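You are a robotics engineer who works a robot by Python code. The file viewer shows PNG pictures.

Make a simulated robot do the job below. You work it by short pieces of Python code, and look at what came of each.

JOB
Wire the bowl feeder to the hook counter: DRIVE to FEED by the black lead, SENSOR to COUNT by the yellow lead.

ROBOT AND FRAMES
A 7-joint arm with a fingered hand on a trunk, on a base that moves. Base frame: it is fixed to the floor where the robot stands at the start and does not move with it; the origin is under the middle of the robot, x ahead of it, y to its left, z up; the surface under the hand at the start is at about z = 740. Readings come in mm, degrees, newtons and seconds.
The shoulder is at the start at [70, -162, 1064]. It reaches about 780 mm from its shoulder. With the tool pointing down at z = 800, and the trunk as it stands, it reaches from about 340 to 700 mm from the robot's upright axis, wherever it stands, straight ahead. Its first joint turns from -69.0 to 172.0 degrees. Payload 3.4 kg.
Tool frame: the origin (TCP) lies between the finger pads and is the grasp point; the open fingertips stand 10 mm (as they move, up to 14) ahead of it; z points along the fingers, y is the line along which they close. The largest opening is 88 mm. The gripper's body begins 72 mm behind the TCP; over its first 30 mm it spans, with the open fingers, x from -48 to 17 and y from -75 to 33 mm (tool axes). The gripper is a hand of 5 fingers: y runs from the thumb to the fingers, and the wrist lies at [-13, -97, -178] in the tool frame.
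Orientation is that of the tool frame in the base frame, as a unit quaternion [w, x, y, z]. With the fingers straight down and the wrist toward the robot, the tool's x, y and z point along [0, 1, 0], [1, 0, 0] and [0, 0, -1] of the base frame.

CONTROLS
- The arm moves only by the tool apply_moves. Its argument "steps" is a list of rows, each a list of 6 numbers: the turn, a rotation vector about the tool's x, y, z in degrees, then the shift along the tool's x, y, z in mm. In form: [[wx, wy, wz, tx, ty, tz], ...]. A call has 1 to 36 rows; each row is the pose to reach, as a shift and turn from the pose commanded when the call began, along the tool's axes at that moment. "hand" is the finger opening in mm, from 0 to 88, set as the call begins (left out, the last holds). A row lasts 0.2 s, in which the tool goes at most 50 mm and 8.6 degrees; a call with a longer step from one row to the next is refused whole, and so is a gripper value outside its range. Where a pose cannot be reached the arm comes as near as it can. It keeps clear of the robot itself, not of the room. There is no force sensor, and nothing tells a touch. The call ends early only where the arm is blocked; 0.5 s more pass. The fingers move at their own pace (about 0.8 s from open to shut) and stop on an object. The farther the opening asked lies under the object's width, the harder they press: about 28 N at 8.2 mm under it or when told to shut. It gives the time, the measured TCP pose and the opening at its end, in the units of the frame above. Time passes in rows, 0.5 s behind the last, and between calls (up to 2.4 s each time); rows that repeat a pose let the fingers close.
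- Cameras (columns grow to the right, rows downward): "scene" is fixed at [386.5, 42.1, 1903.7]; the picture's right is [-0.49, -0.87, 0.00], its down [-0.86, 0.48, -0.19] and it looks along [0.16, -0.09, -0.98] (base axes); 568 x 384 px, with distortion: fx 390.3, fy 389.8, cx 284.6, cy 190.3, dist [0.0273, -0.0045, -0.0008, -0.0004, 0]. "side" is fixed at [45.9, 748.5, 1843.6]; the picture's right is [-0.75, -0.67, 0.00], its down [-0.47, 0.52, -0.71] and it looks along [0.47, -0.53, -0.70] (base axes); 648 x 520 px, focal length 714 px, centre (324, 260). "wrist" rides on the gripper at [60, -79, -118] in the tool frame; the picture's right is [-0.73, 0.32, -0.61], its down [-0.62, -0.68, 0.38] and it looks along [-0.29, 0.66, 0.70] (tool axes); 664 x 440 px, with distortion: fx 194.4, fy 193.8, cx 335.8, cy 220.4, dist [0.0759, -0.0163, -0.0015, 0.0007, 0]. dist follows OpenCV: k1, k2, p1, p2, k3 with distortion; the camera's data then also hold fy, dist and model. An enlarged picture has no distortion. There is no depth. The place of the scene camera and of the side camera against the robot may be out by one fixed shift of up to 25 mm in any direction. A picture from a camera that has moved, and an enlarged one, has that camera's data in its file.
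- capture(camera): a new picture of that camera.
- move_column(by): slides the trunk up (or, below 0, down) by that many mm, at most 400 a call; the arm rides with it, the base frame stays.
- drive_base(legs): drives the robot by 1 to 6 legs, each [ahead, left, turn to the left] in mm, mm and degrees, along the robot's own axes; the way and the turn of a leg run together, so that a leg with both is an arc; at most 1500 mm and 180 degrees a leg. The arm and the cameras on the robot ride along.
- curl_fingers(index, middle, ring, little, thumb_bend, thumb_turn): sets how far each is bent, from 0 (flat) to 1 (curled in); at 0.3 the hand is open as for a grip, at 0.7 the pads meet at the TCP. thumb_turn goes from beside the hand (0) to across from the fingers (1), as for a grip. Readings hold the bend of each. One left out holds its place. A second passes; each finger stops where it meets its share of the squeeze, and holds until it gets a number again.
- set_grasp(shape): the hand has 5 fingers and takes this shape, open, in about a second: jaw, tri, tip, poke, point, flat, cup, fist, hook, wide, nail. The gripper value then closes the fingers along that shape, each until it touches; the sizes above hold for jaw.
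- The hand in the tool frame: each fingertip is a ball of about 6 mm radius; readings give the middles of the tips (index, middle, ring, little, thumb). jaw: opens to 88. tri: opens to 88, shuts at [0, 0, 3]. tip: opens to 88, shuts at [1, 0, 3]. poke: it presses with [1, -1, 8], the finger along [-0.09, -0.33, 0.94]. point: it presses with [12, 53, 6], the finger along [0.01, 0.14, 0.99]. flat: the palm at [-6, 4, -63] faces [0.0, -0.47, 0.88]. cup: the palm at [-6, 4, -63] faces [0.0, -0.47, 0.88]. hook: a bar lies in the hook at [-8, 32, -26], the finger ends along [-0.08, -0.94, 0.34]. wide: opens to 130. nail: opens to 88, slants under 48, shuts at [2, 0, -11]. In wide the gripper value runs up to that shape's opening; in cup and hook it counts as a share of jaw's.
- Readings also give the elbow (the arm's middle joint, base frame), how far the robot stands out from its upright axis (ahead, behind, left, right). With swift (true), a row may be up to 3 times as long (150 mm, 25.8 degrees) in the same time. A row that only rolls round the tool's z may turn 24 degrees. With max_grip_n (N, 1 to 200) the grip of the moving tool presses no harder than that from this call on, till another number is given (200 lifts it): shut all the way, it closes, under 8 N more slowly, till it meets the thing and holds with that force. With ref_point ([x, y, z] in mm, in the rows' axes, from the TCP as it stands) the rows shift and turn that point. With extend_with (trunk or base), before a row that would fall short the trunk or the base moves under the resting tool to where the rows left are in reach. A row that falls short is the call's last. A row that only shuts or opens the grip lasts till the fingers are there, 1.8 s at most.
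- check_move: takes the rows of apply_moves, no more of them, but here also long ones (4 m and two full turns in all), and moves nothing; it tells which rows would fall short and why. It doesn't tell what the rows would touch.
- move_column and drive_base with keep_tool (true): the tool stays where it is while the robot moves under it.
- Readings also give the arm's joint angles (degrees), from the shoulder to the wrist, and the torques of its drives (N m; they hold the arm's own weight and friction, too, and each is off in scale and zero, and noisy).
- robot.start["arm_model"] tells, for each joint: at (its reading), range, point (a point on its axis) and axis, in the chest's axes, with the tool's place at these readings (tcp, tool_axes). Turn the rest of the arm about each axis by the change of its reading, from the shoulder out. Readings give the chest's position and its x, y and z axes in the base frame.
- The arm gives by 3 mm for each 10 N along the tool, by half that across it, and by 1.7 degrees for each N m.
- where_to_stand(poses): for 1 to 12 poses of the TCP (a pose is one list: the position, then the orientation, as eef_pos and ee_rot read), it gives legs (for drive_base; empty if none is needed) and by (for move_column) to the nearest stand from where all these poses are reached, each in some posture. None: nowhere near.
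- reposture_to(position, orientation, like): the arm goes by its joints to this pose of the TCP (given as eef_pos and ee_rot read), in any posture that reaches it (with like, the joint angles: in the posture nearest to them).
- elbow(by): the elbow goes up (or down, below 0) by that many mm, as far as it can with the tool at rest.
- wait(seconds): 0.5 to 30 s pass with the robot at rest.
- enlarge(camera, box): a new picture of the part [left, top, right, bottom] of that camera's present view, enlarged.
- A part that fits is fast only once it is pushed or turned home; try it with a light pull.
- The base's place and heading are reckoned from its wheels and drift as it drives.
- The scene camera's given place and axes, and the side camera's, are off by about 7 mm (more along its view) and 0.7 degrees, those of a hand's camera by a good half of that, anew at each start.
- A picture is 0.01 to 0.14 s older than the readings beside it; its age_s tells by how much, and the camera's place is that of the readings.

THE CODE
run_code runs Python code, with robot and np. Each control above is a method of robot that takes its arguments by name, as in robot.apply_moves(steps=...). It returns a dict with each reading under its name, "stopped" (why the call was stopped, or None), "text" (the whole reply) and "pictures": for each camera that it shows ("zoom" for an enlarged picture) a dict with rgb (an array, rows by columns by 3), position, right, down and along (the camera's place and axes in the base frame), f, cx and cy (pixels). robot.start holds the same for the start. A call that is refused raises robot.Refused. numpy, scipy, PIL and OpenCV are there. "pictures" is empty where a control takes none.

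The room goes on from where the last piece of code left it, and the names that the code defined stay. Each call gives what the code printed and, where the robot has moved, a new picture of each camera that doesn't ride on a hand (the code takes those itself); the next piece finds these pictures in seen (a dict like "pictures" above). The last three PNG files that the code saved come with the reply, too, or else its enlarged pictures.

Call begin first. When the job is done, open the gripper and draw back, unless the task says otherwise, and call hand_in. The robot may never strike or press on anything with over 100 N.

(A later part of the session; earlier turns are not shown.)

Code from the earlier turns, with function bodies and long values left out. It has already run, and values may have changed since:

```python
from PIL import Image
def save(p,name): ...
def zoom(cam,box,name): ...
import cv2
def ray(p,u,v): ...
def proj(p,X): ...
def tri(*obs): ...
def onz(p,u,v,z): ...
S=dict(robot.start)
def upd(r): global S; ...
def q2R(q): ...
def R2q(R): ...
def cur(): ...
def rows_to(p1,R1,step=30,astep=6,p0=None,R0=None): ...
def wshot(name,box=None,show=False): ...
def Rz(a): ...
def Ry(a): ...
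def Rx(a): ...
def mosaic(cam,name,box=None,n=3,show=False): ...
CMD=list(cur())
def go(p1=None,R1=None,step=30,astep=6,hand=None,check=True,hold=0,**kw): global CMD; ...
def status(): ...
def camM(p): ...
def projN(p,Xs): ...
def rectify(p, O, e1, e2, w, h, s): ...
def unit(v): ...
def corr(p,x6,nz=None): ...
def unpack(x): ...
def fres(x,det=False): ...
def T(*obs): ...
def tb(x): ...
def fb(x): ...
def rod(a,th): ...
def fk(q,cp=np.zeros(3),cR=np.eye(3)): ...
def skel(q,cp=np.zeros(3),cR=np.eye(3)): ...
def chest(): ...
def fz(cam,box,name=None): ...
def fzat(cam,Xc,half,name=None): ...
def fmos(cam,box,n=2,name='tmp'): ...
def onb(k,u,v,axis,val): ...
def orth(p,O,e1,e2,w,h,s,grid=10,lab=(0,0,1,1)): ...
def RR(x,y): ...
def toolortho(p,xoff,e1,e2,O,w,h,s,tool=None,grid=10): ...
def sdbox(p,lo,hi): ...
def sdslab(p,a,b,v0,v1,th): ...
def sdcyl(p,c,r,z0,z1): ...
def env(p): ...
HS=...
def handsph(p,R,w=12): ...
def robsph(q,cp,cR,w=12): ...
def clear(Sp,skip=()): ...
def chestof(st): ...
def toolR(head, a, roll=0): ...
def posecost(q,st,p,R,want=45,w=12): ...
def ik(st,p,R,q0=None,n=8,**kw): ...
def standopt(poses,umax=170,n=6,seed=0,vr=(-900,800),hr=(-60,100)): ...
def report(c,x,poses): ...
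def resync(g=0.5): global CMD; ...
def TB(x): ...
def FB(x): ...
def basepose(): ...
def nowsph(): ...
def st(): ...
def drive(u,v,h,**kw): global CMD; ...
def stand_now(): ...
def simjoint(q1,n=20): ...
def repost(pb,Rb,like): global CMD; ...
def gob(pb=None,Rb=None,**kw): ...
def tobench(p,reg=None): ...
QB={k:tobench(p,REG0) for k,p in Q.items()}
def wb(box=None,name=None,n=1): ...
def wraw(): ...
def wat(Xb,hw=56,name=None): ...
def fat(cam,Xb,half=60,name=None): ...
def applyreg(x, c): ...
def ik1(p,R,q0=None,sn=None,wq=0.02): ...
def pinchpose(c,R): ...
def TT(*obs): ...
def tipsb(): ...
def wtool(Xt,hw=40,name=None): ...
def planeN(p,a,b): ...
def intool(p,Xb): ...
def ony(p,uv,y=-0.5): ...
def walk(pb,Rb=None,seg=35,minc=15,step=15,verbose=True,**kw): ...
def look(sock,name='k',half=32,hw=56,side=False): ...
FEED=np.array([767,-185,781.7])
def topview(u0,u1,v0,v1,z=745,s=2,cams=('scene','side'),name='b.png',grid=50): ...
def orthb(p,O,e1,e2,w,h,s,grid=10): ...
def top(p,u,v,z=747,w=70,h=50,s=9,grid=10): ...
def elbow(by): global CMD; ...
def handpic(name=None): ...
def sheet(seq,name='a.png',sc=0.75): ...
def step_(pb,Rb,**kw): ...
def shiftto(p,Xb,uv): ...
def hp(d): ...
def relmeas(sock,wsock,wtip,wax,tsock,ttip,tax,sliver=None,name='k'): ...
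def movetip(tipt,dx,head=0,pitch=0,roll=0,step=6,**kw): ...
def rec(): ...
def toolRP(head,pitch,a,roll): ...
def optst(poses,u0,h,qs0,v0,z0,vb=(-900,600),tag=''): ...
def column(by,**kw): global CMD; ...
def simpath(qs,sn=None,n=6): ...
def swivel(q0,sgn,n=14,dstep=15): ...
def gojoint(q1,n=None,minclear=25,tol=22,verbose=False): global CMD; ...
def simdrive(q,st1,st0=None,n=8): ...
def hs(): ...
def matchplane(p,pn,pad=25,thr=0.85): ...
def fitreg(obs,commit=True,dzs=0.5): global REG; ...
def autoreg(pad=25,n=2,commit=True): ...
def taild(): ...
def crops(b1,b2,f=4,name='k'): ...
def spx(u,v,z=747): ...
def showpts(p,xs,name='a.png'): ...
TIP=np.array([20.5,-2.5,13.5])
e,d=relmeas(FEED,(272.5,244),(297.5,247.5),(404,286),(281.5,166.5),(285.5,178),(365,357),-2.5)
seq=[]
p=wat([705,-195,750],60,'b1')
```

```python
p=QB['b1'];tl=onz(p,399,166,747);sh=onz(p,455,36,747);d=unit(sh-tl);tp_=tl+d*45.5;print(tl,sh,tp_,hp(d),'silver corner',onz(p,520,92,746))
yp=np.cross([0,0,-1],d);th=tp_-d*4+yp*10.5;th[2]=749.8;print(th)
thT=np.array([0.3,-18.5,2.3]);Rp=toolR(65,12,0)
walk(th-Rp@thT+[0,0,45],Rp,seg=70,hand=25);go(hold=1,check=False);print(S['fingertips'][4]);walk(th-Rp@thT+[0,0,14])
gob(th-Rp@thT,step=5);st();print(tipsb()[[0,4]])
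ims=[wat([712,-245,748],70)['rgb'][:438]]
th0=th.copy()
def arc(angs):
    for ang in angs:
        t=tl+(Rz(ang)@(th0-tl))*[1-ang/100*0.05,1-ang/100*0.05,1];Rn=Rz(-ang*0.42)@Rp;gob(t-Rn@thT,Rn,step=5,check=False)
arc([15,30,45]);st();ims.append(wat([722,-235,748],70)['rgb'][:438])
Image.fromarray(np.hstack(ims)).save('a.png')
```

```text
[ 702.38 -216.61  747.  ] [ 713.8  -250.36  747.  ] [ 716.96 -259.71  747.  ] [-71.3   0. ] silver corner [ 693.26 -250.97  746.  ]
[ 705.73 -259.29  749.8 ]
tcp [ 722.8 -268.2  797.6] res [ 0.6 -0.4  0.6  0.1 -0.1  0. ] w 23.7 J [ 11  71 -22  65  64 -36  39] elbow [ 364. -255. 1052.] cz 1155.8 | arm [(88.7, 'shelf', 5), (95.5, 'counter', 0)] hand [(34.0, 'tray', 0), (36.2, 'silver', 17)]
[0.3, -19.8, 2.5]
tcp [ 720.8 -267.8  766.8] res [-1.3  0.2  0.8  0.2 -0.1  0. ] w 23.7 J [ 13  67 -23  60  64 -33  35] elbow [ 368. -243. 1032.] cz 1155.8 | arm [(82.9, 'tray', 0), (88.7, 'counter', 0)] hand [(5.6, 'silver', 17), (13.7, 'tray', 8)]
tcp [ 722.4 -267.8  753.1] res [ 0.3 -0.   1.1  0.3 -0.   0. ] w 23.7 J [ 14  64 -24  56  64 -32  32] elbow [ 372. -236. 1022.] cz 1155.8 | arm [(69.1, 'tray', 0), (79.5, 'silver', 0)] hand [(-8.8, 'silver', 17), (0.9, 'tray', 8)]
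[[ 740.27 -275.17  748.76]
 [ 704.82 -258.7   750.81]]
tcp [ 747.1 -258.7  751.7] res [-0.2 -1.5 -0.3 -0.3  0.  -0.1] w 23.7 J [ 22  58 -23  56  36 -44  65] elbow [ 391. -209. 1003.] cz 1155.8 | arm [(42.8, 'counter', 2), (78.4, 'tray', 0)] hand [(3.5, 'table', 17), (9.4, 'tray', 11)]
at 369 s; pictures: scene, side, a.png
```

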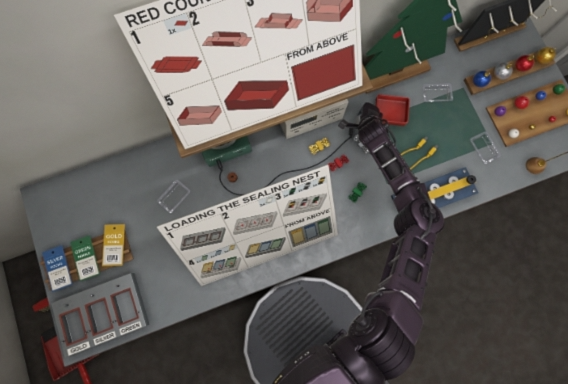

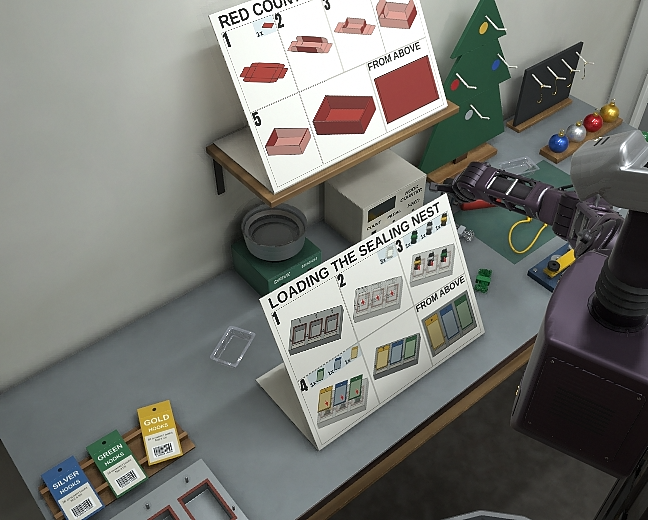

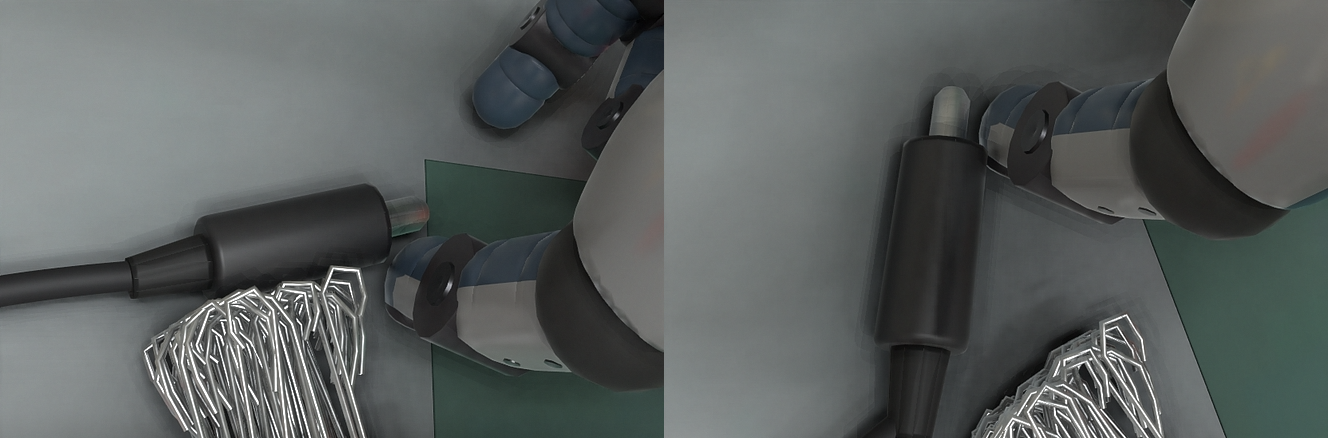

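```python
arc([60,75,88]);st()
gob(TB(CMD[0])+[-3,-3,25],step=8);walk([680,-215,830],toolR(25,20,10),seg=60)
a1=wat([722,-212,748],60,'b1')
walk([640,-270,880],toolR(20,25,70),seg=70)
upd(robot.set_grasp(shape='nail'));ims=[]
for w in(30,20,12):
    go(hand=w,hold=3,check=False);print(w,S['gripper_width'],S['fingertips'][0],S['fingertips'][4],S['fingertips'][1],S['bend'])
    ims.append(wtool([0,0,-10],34)['rgb'][:438])
tp,tR=cur();q=fat('side',TB(tp+tR@[0,0,-15]),45);q2=fat('scene',TB(tp+tR@[0,0,-15]),45)
Image.fromarray(np.vstack([np.hstack(ims),np.hstack([a1['rgb'][:438],cv2.resize(q['rgb'],(664,438)),cv2.resize(q2['rgb'],(664,438))])])).save('a.png')
```

```text
tcp [ 751.3 -231.7  751.8] res [ 0.  -0.2 -0.2 -0.2 -0.2  0.2] w 23.7 J [ 26  52 -25  59  21 -60  88] elbow [ 407. -184.  989.] cz 1155.7 | arm [(13.7, 'counter', 2), (71.6, 'sign', 8)] hand [(2.4, 'table', 17), (18.0, 'counter', 17)]
tcp [ 679.2 -215.3  829.6] res [-0.8 -0.2 -0.4 -0.1 -0.1  0.2] w 23.7 J [ -5  74  -6  94  42 -66 108] elbow [ 341. -269. 1062.] cz 1153.4 | arm [(62.9, 'shelf', 2), (65.8, 'sign', 5)] hand [(66.1, 'silver', 0), (72.8, 'red', 17)]
tcp [ 639.5 -268.9  878.8] res [-0.3  1.2 -1.2 -0.1  0.   0. ] w 23.7 J [  68   76 -108   29  158  -82   48] elbow [ 404. -246. 1111.] cz 1157.3 | arm [(93.2, 'tree', 2), (125.6, 'shelf', 2)] hand [(94.3, 'tray', 2), (102.3, 'silver', 1)]
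30 30.6 [0.7, 20.7, -11.1] [1.4, -21.4, -11.0] [-7.8, -3.1, -39.8] [0.66, 0.93, 0.95, 0.96, 0.47, 1.0]
20 19.4 [1.6, 15.5, -9.9] [1.9, -16.0, -11.4] [-7.8, -3.1, -39.8] [0.71, 0.93, 0.95, 0.96, 0.5, 1.0]
12 12.3 [1.4, 12.2, -10.1] [2.0, -12.7, -11.3] [-8.0, -2.9, -40.2] [0.73, 0.93, 0.95, 0.96, 0.5, 1.0]
at 389 s; pictures: scene, side, a.png
```

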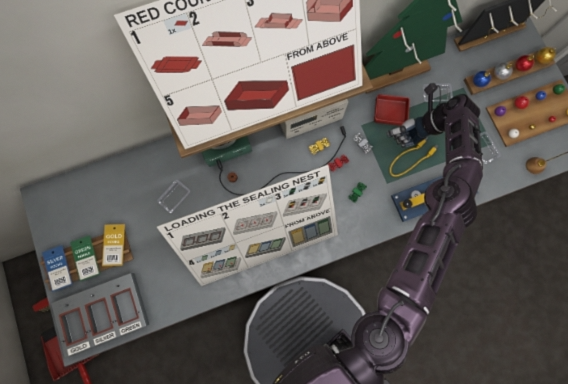

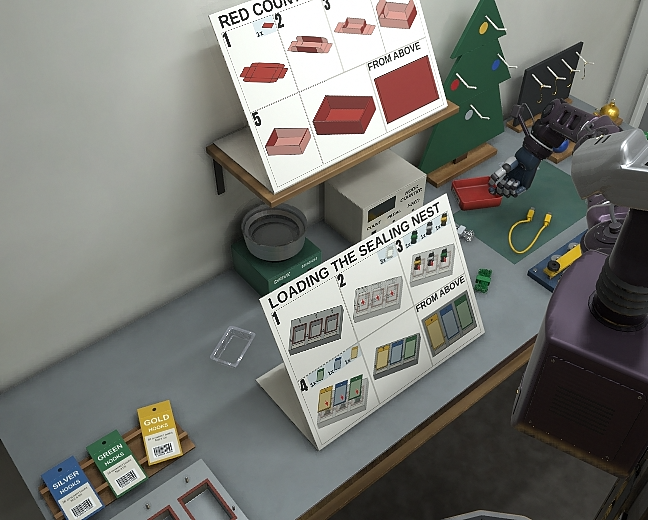

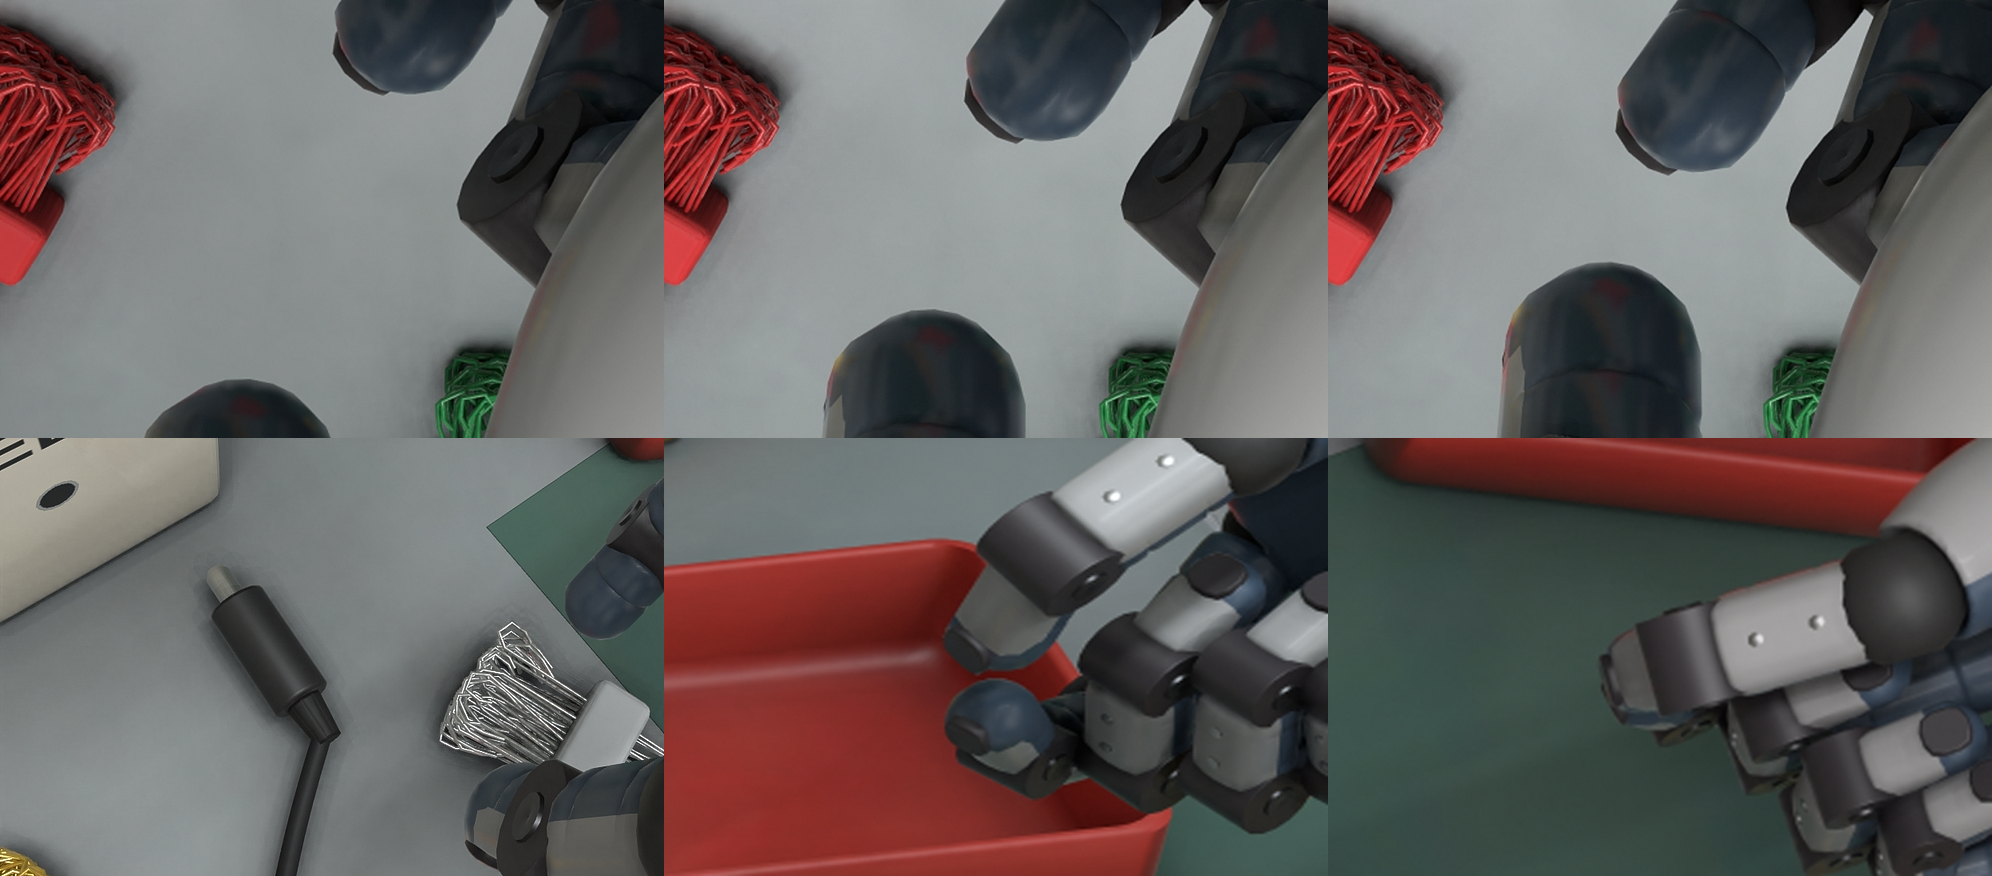

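```python
q=fat('scene',[722,-205,747],45,'pt');Image.fromarray(top(q,715,-210,747,100,100,6)).save('a.png')
p=QB['b1'];tp_=onz(p,212,130,747);tl=onz(p,330,299,747);d=unit(tp_-tl);print(tp_,tl,hp(d),np.linalg.norm(tp_-tl))
HS_tip=HS.copy();HS_nail=HS.copy()
HS_nail[:5]=[[1.5,12,-10.3,6.5],[2,26,-14,7],[5,38,-32,7.5],[8,32,-50,7],[12,25,-69,8]];HS_nail[17:21]=[[2,-12.5,-11.3,6.5],[2,-32,-18,8],[0,-36,-45,10],[0,-29,-65,14]]
HS=HS_nail;SHUTN=np.array([1.7,-0.3,-10.7])
for a in(15,20,25):
  for dh in(0,10):
    Rg=toolR(hp(d)[0]+dh,a,0);cg=tp_-d*22;pp_=cg-Rg@SHUTN;H=handsph(pp_,Rg,18)
    print(a,dh,ik1(pp_,Rg,q0=np.array([15,55,-25,70,10,-65,110.]))[1]);print('    knuckle bottoms',np.round(np.c_[H[:,:2],H[:,2]-H[:,3]][[5,8,11,14,15,16]]).astype(int).tolist())
```

```text
[ 754.13 -205.23  747.  ] [ 709.35 -202.93  747.  ] [-2.9  0. ] 44.84598306697691
15 0 q [ 54  54 -83  55  43 -69 138] err 2.2 elbow [ 457. -160. 1041.] wrist [ 677. -107.  907.] arm [(-10.3, 'counter', 2), (29.9, 'sign', 9)] hand [(-0.0, 'silver', 8), (0.7, 'table', 0)]
    knuckle bottoms [[719, -228, 752], [703, -220, 751], [689, -213, 756], [719, -205, 753], [704, -199, 753], [693, -197, 758]]
15 10 q [ 44  57 -67  61  33 -67 129] err 1.4 elbow [ 436. -177. 1027.] wrist [ 661. -116.  905.] arm [(-0.1, 'counter', 2), (37.9, 'sign', 8)] hand [(-1.4, 'silver', 8), (-0.4, 'table', 0)]
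    knuckle bottoms [[723, -230, 752], [706, -225, 751], [692, -221, 756], [720, -207, 753], [704, -204, 753], [692, -204, 758]]
20 0 q [ 50  56 -78  60  37 -68 144] err 1.6 elbow [ 447. -169. 1035.] wrist [ 664. -106.  900.] arm [(-2.4, 'counter', 2), (30.9, 'sign', 9)] hand [(-3.0, 'silver', 8), (-0.2, 'table', 0)]
    knuckle bottoms [[718, -228, 751], [702, -220, 749], [688, -213, 752], [718, -205, 752], [703, -199, 751], [691, -197, 754]]
20 10 q [ 41  58 -65  64  29 -65 135] err 0.8 elbow [ 428. -185. 1025.] wrist [ 649. -118.  899.] arm [(9.9, 'counter', 2), (38.1, 'sign', 8)] hand [(-4.2, 'silver', 8), (-0.7, 'table', 0)]
    knuckle bottoms [[722, -230, 751], [705, -225, 749], [690, -221, 752], [719, -207, 752], [703, -204, 751], [691, -205, 754]]
25 0 q [ 45  57 -74  63  30 -68 149] err 1.1 elbow [ 438. -176. 1029.] wrist [ 652. -105.  893.] arm [(7.0, 'counter', 2), (30.0, 'sign', 8)] hand [(-4.7, 'silver', 8), (-0.6, 'table', 0)]
    knuckle bottoms [[717, -228, 750], [701, -220, 746], [687, -213, 748], [717, -205, 751], [702, -199, 748], [690, -197, 750]]
25 10 q [ 37  59 -63  67  24 -63 141] err 0.5 elbow [ 420. -192. 1022.] wrist [ 636. -119.  892.] arm [(20.6, 'counter', 2), (38.9, 'sign', 8)] hand [(-6.8, 'silver', 8), (-0.9, 'table', 0)]
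    knuckle bottoms [[721, -230, 750], [704, -225, 746], [690, -221, 748], [718, -207, 751], [702, -204, 748], [690, -205, 750]]
at 389 s; pictures: a.png
```

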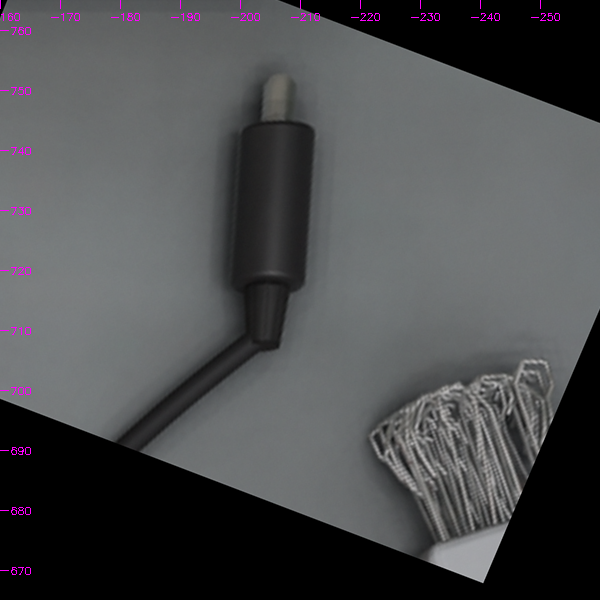

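```python
Rp=toolR(28,20,0);ixT=np.array([1.5,16.7,-10.3]);ix=np.array([742.5,-219.5,749.])
walk([670,-240,840],toolR(25,22,30),seg=60,hand=22)
walk(ix-Rp@ixT+[-10,0,45],Rp,seg=60);walk(ix-Rp@ixT+[0,0,14]);print(S['fingertips'][0],tipsb()[[0,4]])
gob(ix-Rp@ixT,step=5);st()
gob(ix+[-3,20,0]-Rp@ixT,step=4);st()
gob(TB(CMD[0])+[0,-3,20],step=8);walk(TB(CMD[0])+[-22,10,20])
a1=wat([725,-195,748],60,'b1');save(a1,'a.png')
```

```text
tcp [ 669.4 -239.4  839.7] res [-0.6  0.7 -0.3  0.   0.1 -0.1] w 22.1 J [  80   88 -108   78   90  -44   89] elbow [ 359. -277. 1142.] cz 1157.3 | arm [(39.0, 'shelf', 2), (64.5, 'sign2', 2)] hand [(68.9, 'tray', 1), (77.7, 'silver', 1)]
tcp [ 725.6 -203.1  782.1] res [-0.8  0.8 -1.7  0.1  0.2  0.1] w 22.1 J [  75   71 -115   81   36  -48  137] elbow [ 427. -227. 1113.] cz 1156.0 | arm [(47.6, 'sign', 5), (67.8, 'counter', 2)] hand [(23.8, 'counter', 1), (40.6, 'silver', 0)]
tcp [ 735.7 -203.8  754.4] res [-0.8  0.   1.6  0.   0.1 -0.1] w 22.1 J [  70   66 -115   73   36  -43  139] elbow [ 440. -210. 1095.] cz 1156.0 | arm [(44.2, 'counter', 2), (59.4, 'sign', 7)] hand [(14.0, 'silver', 8), (16.2, 'counter', 1)]
[1.3, 17.2, -10.3] [[ 741.77 -220.11  764.53]
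 [ 725.62 -188.84  764.73]]
tcp [ 736.  -203.5  740.1] res [-0.5  0.3  1.3  0.   0.1 -0.1] w 22.1 J [  68   64 -115   69   35  -41  140] elbow [ 445. -203. 1085.] cz 1156.0 | arm [(38.1, 'counter', 2), (59.1, 'red', 0)] hand [(1.8, 'silver', 8), (2.6, 'table', 0)]
tcp [ 733.7 -184.   741.2] res [ 0.1 -0.3  2.4  0.   0.1 -0.1] w 22.4 J [  68   64 -114   73   34  -45  142] elbow [ 446. -200. 1085.] cz 1156.0 | arm [(40.9, 'counter', 2), (43.8, 'sign', 7)] hand [(-1.9, 'gold', 18), (4.2, 'table', 0)]
tcp [ 711.1 -176.6  778.9] res [-0.4  0.3  0.1  0.   0.1 -0.1] w 22.4 J [  74   71 -115   87   33  -53  142] elbow [ 427. -227. 1111.] cz 1156.5 | arm [(20.7, 'sign', 5), (76.9, 'counter', 2)] hand [(33.1, 'gold', 17), (34.2, 'counter', 2)]
at 402 s; pictures: scene, side, a.png
```

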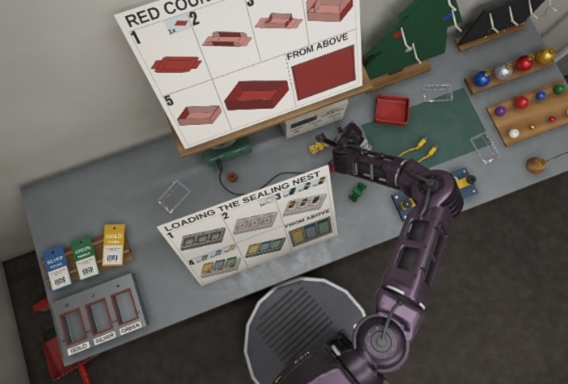

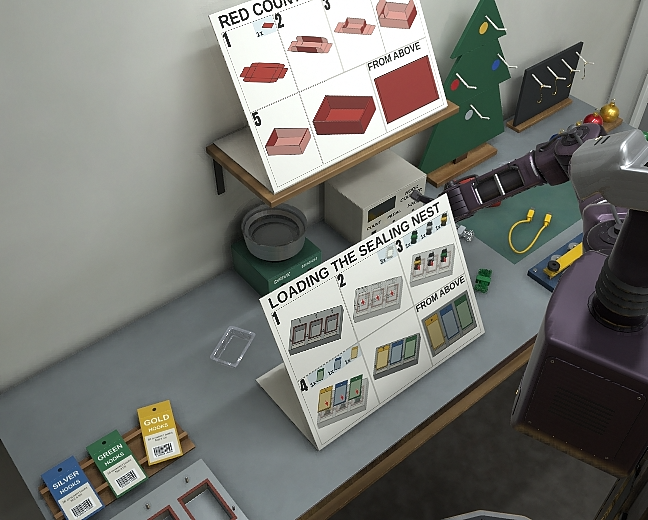

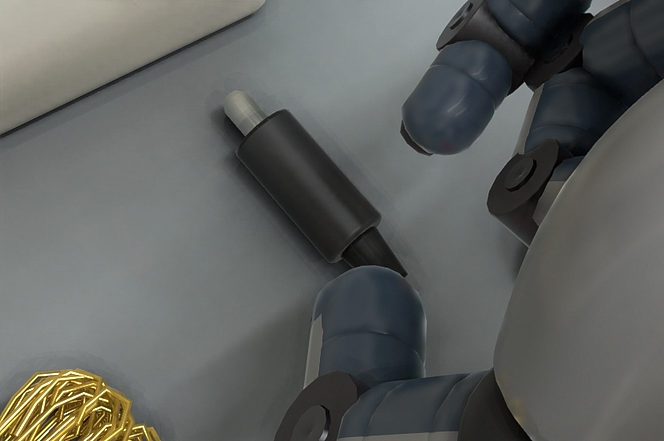

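```python
p=QB['b1'];tp_=onz(p,230,94,747);tl=onz(p,397,279,747);d=unit(tp_-tl);print(tp_,tl,hp(d),np.linalg.norm(tp_-tl))
walk([690,-230,810],toolR(25,22,25),seg=60)
topview(640,790,-270,-100,z=747,s=4,cams=('scene',),grid=20)
```

```text
[ 755.67 -196.02  747.  ] [ 710.93 -198.23  747.  ] [2.8 0. ] 44.79984002117036
tcp [ 690.6 -229.5  808.8] res [ 0.7  0.4 -1.2  0.2  0.1 -0.3] w 22.4 J [  78   82 -111   75   83  -38   98] elbow [ 386. -261. 1132.] cz 1156.5 | arm [(55.4, 'shelf', 4), (76.4, 'sign2', 4)] hand [(49.4, 'silver', 1), (49.4, 'tray', 2)]
at 405 s; pictures: scene, side, b.png
```

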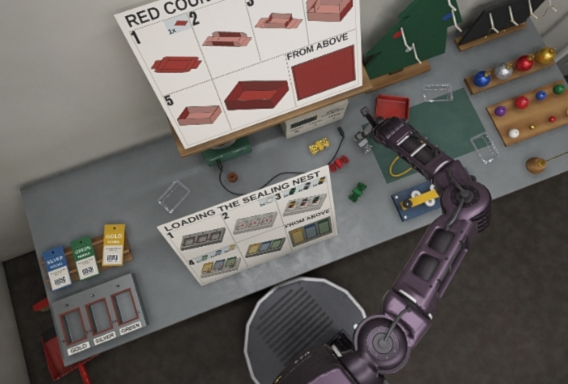

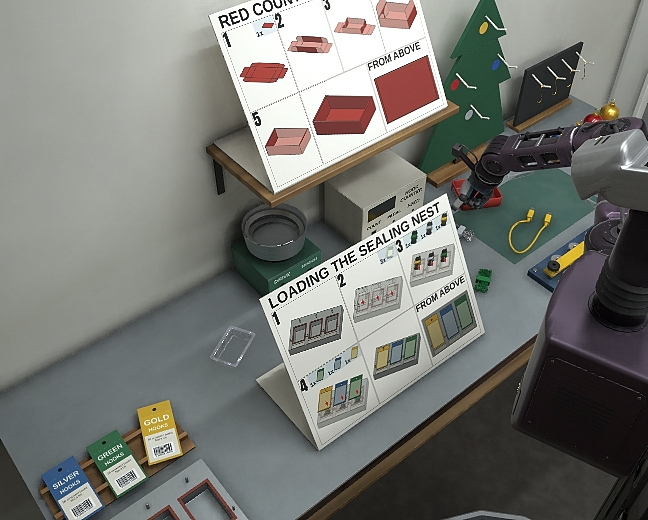

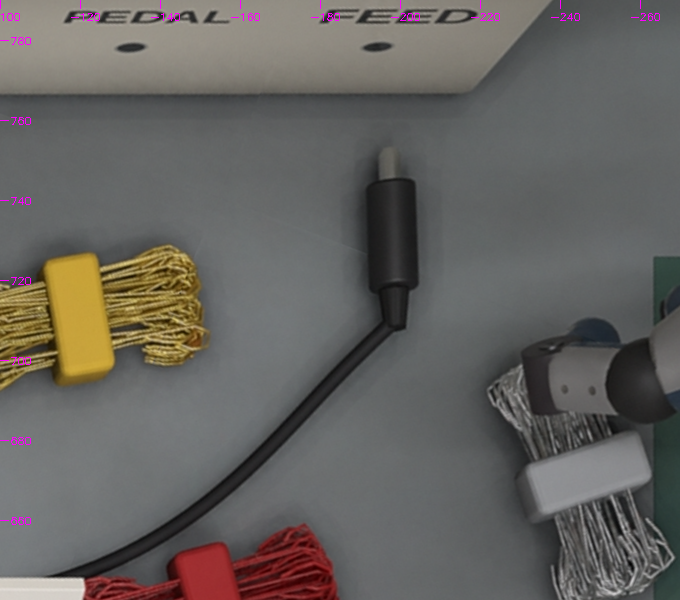

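```python
tp_=np.array([754.8,-196.4,747]);d=unit(tp_-[710,-198.4,747]);cg=tp_-d*23;cg[2]=746.0;Rg=toolR(6,24,0)
def pinchN(c,R): return np.array(c,float)-R@SHUTN
walk(pinchN(cg+[-6,-8,40],Rg),toolR(12,24,6),seg=40,minc=8,hand=20);walk(pinchN(cg+[0,0,14],Rg),Rg,minc=5)
a1=wat(cg,56,'b1');showpts(a1,[tp_,tp_-d*45,cg,*(tipsb()[[0,4]]-[0,0,14])]);print(tipsb()[[0,4]])
```

```text
tcp [ 727.5 -207.1  776. ] res [-1.4 -1.5  0.5 -0.1 -0.   0.1] w 20.4 J [  78   68 -119   77   44  -51  149] elbow [ 438. -216. 1111.] cz 1153.6 | arm [(48.6, 'sign', 5), (56.3, 'counter', 2)] hand [(30.6, 'silver', 0), (33.1, 'counter', 0)]
tcp [ 734.8 -197.9  749.6] res [ 0.1 -0.5  0.1 -0.2 -0.3 -0.1] w 20.4 J [  71   60 -115   71   41  -59  157] elbow [ 459. -184. 1082.] cz 1151.9 | arm [(23.0, 'counter', 2), (27.8, 'sign', 8)] hand [(7.8, 'gold', 18), (9.1, 'silver', 8)]
[[ 733.86 -213.86  760.56]
 [ 730.94 -181.48  760.78]]
at 408 s; pictures: scene, side, a.png
```

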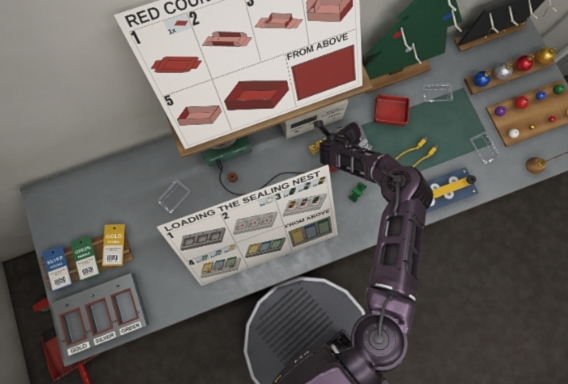

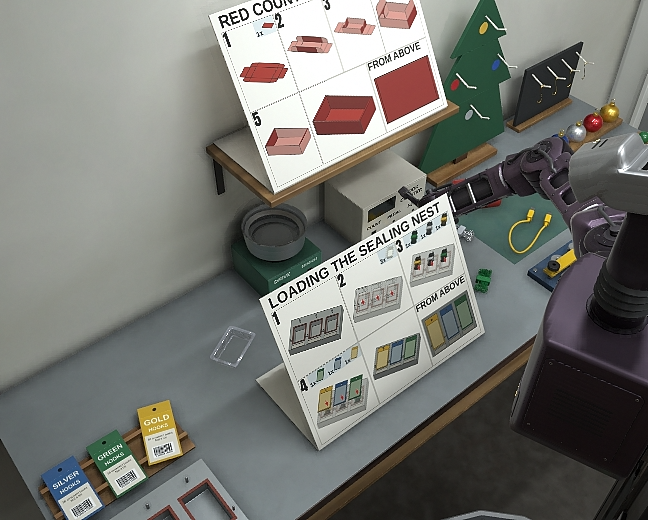

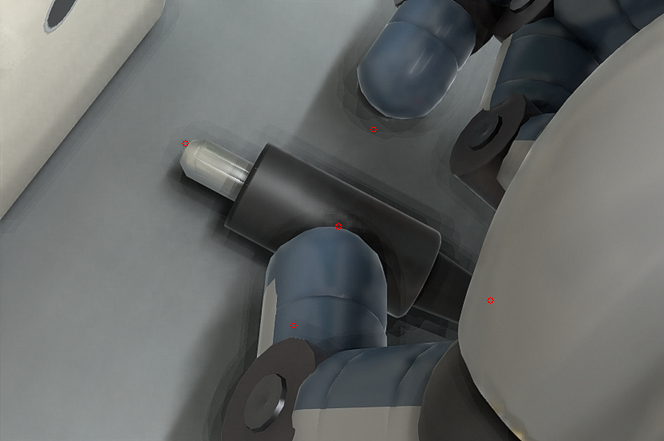

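```python
cg=cg+[0,0.6,0];gob(pinchN(cg+[0,0,4],Rg),step=5);gob(pinchN(cg,Rg),step=3);st();print(tipsb()[[0,4]])
HB=[286,228,378,289];seq=[];hs()
go(hand=0,max_grip_n=8,hold=4,check=False);hs();print(S['fingertips'][0],S['fingertips'][4])
gob(TB(CMD[0])+[-2,0,7],step=4,check=False);hs();print(S['fingertips'][0],S['fingertips'][4])
go(hand=0,max_grip_n=13,hold=4,check=False);hs();print(S['fingertips'][0],S['fingertips'][4])
sheet(seq)
```

```text
tcp [ 734.4 -196.8  736.3] res [-0.3  0.1  0.8 -0.  -0.2  0.1] w 20.3 J [  68   59 -115   68   41  -57  158] elbow [ 462. -177. 1074.] cz 1151.9 | arm [(16.9, 'counter', 2), (27.7, 'sign', 8)] hand [(-2.2, 'gold', 18), (0.0, 'table', 0)]
[[ 733.43 -212.73  747.24]
 [ 730.43 -180.37  747.51]]
[3.3, 7.6, -10.6] [1.8, -12.0, -12.2]
[2.8, 7.4, -9.8] [1.8, -12.0, -12.2]
[5.4, 7.4, -11.0] [1.1, -12.0, -11.8]
at 414 s; pictures: scene, side, a.png
```

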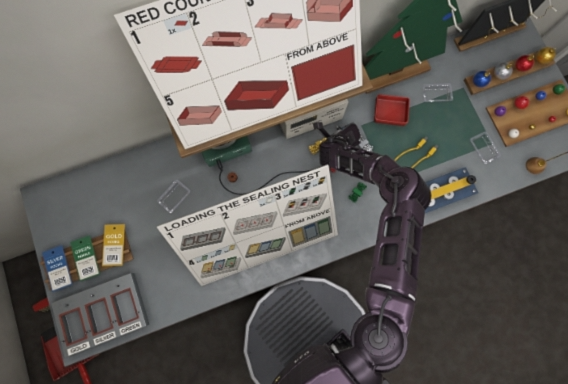

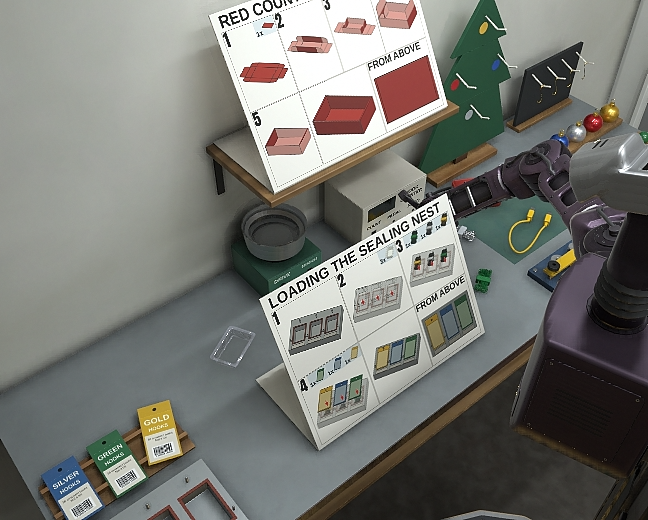

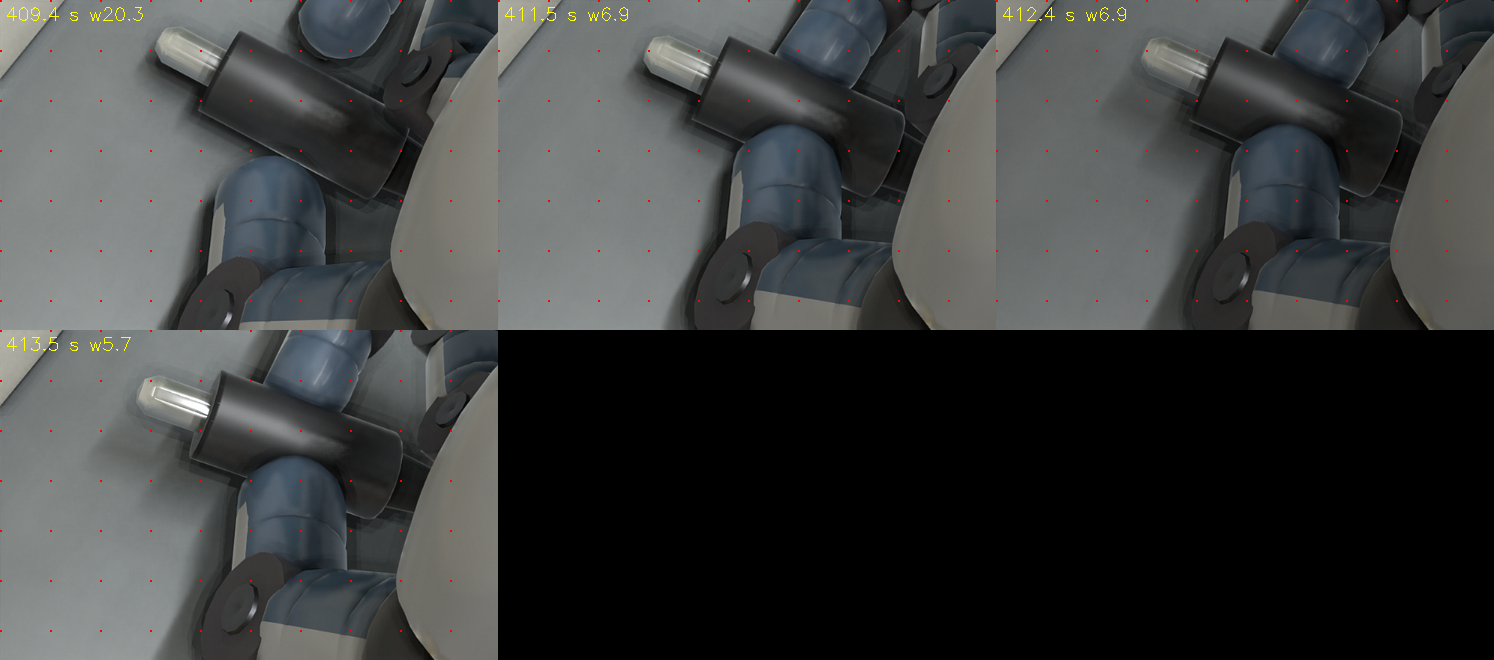

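```python
seq=[]
gob(TB(CMD[0])+[-5,0,25],toolR(8,24,12),step=10,check=False);resync(.3);hs()
Ri=toolR(0,24,56)
walk(pinchN([727,-187,784],Ri),Ri,seg=60,minc=8);hs()
def look(sock,name='k',half=24,hw=42,at=(18,0,0)):
    p=wtool(at,hw,name);q=fat('scene',np.array(sock)+[-8,0,0],half,name+'t');ims=[]
    for c in(p,q):
        ims.append(cv2.copyMakeBorder(c['rgb'],0,442-c['rgb'].shape[0],0,0,0))
    Image.fromarray(np.hstack(ims)).save('a.png')
look(FEED,hw=52);print(S['fingertips'][0],S['fingertips'][4])
```

```text
tcp [ 729.6 -180.3  779.2] res [-0.5 -1.7  1.3  0.  -0.1  0. ] w 5.2 J [ 57  70 -90  53 125 -41  91] elbow [ 420. -225. 1079.] cz 1151.9 | arm [(50.1, 'tree', 2), (52.8, 'counter', 2)] hand [(8.4, 'silver', 2), (16.1, 'table', 2)]
[3.8, 6.3, -10.0] [4.8, -11.4, -11.7]
at 418 s; pictures: scene, side, a.png
```

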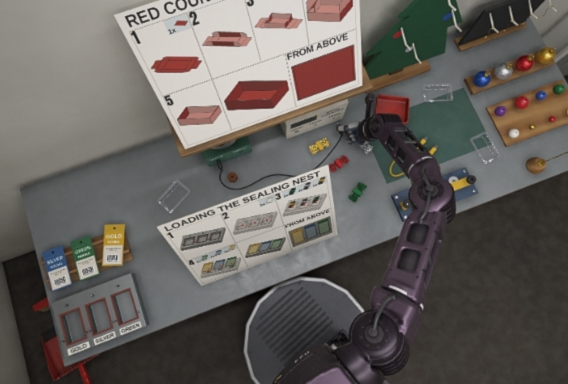

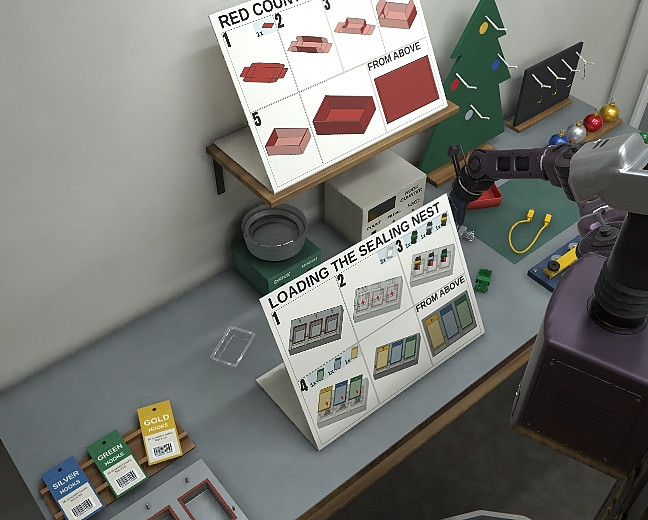

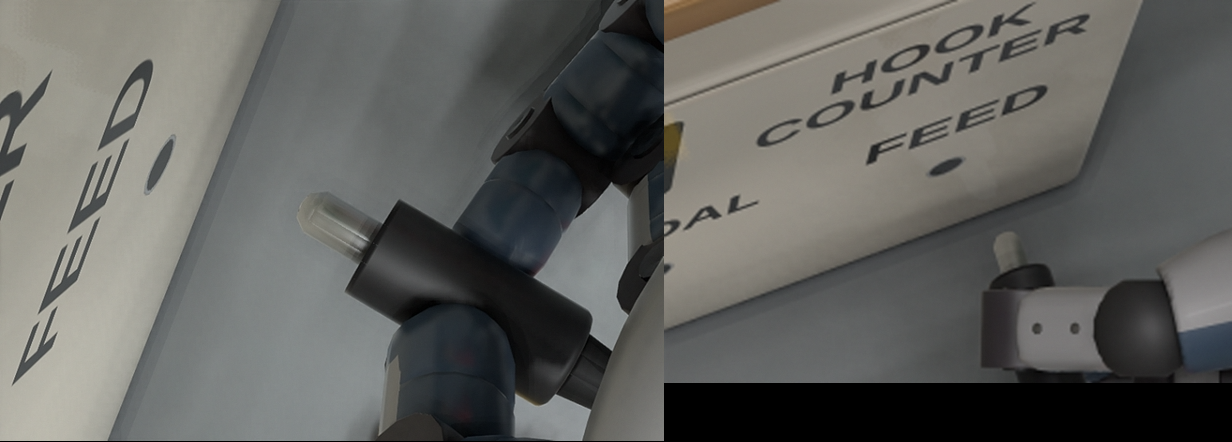

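```python
e,d=relmeas(FEED,(161,165),(302,204.5),(565,358),(281.5,166.5),(339.5,232),(357,280),-3)
crops((280,170),(280,215))
```

```text
tip-socket [-17.52  -4.28   3.88] err [0.1 0.1] cam shift [-0.99 -1.11 -0.68]
axis head,pitch (2 views) [-4.4 -4.8]
axis (wrist only) [ -1.1 -12.8]
tip in tool [23.36 -1.4  -1.04]
at 418 s; pictures: a.png
```

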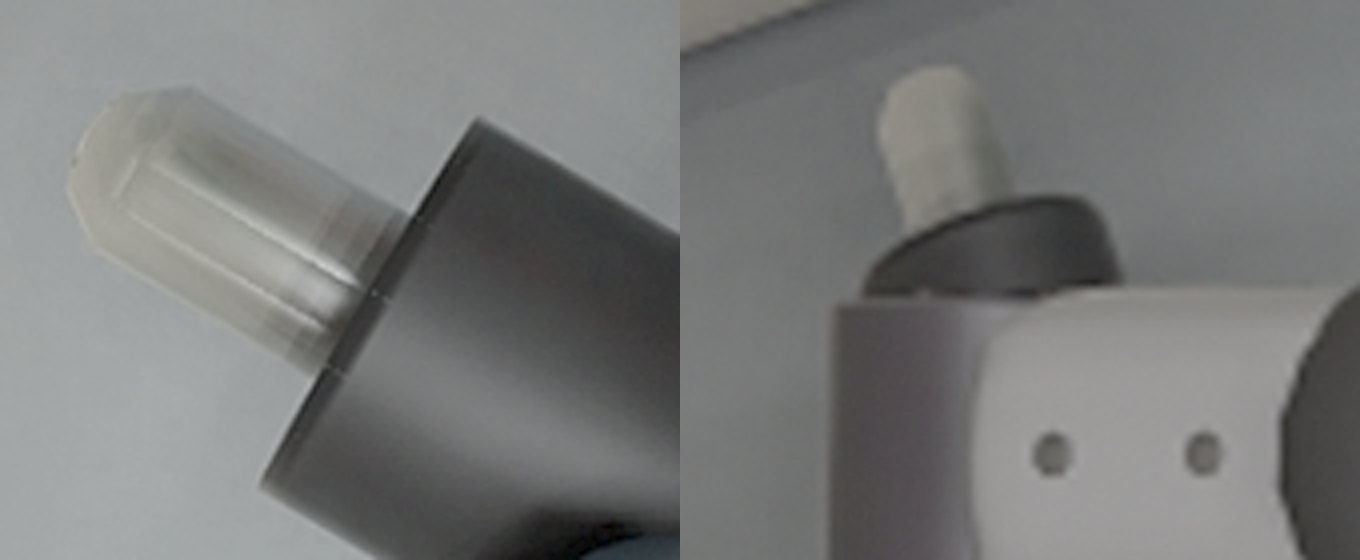

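```python
TIP=np.array([23.4,-1.4,-1.0])
movetip(TIP,[-5-e[0],-e[1],-e[2]],3,7,check=False);st();look(FEED,hw=44);print(S['fingertips'][0],S['fingertips'][4])
```

```text
tcp [ 741.9 -175.3  771. ] res [-0.9  0.6 -0.9 -0.1  0.3  0.3] w 5.9 J [ 51  68 -85  49 131 -36  80] elbow [ 421. -219. 1065.] cz 1151.9 | arm [(45.8, 'counter', 2), (53.4, 'tree', 2)] hand [(7.6, 'table', 2), (12.3, 'silver', 9)]
[3.3, 7.9, -10.1] [4.4, -11.6, -12.0]
at 419 s; pictures: scene, side, a.png
```

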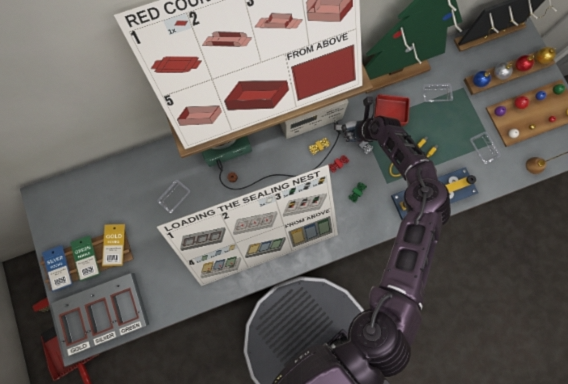

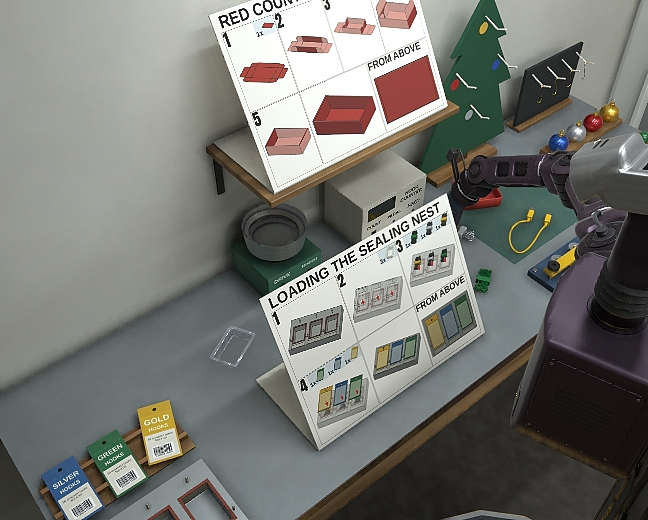

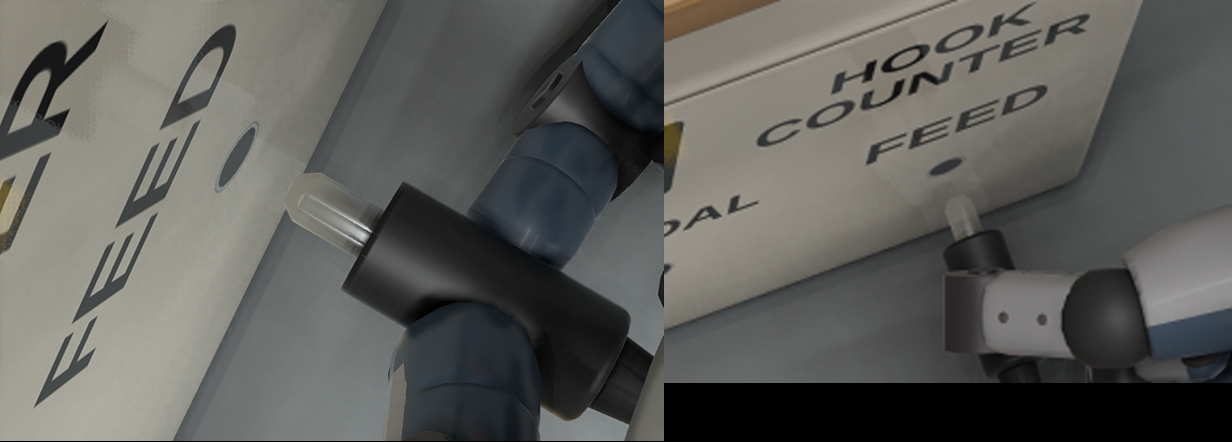

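```python
e,d=relmeas(FEED,(237,157),(288.5,188),(600,365),(281.5,166.5),(292,195.5),(354,366),0)
h_,p_=hp(d)
if abs(e[1])<2.5 and abs(e[2])<2.5:
    movetip(TIP,[2,-e[1],-e[2]],-float(np.clip(h_,-3,3))*.7,-float(np.clip(p_,-3,3))*.7,check=False);movetip(TIP,[-e[0]-2+4,0,0],step=2.5,check=False)
    IB=[282,225,374,286];seq=[];rec();look(FEED,hw=44);st()
```

```text
tip-socket [-5.91  0.26 -0.4 ] err [0.1 0.1] cam shift [-1.9  -1.38 -1.03]
axis head,pitch (2 views) [-1.9  5.4]
axis (wrist only) [ 1.6 -3.1]
tip in tool [25.04 -2.09 -2.63]
421.6 cmd [ 752.3 -176.5  773.1] res [-1.4  0.1 -2.2] w 6.0 tq [9.64, 8.45, 3.64, -1.64, 0.69, 0.78, 0.08]
tcp [ 750.9 -176.5  770.8] res [-1.3  0.3 -2.2  0.1  0.2  0.1] w 6.0 J [ 53  64 -84  40 131 -43  76] elbow [ 434. -203. 1057.] cz 1151.8 | arm [(40.9, 'counter', 2), (41.6, 'tree', 2)] hand [(8.4, 'table', 2), (10.7, 'counter', 1)]
at 422 s; pictures: scene, side, a.png
```

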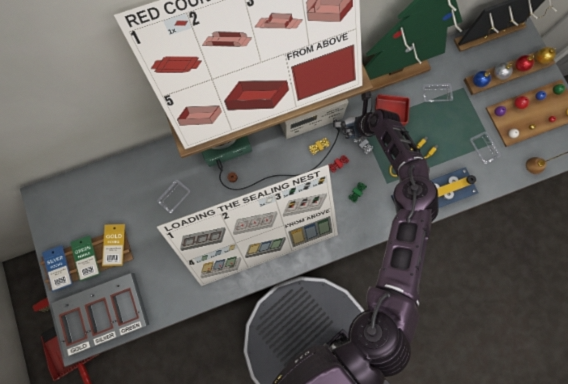

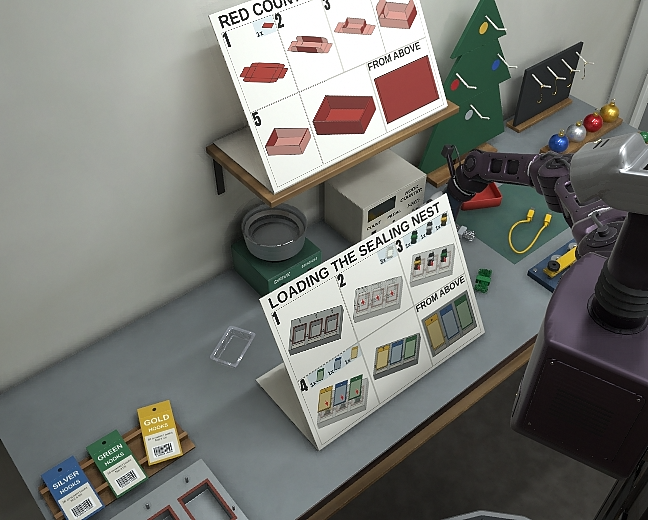

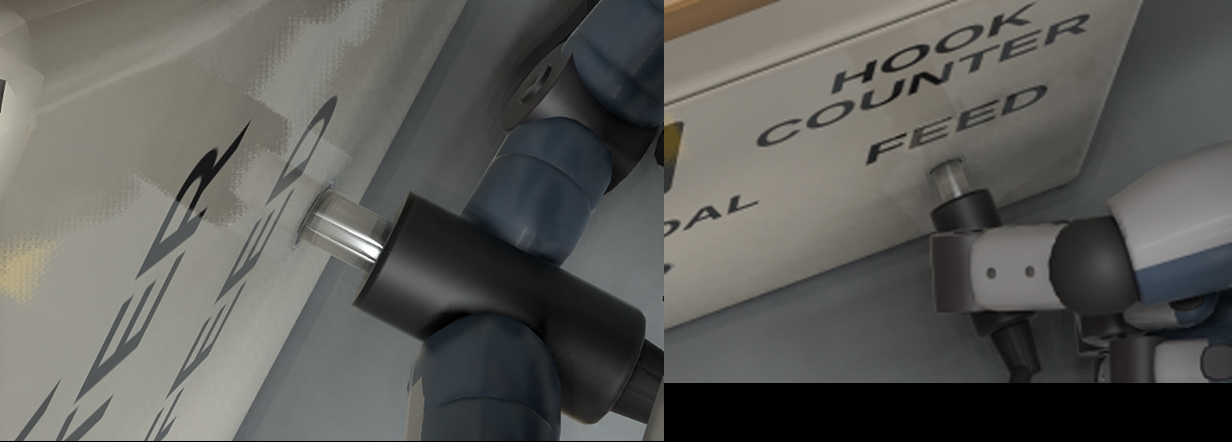

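```python
seq=[]
for i in range(3):
    movetip(TIP,[2.5,0,0],step=2,check=False);rec()
    if S['gripper_width']<3:break
sheet(seq,'b.png',.9);look(FEED,hw=44)
```

```text
422.6 cmd [ 754.8 -176.5  773.1] res [-0.9 -1.2 -1.5] w 5.9 tq [10.76, 8.08, 4.19, -1.58, 0.75, 0.97, 0.01]
423.4 cmd [ 757.3 -176.5  773.1] res [-2.5 -1.  -0.6] w 6.5 tq [12.3, 8.29, 4.54, -1.83, 0.88, 1.46, 0.12]
424.0 cmd [ 759.8 -176.5  773.1] res [-2.7 -0.1 -0.5] w 6.3 tq [12.71, 7.05, 5.07, -2.17, 1.1, 1.97, 0.16]
at 424 s; pictures: scene, side, b.png, a.png
```

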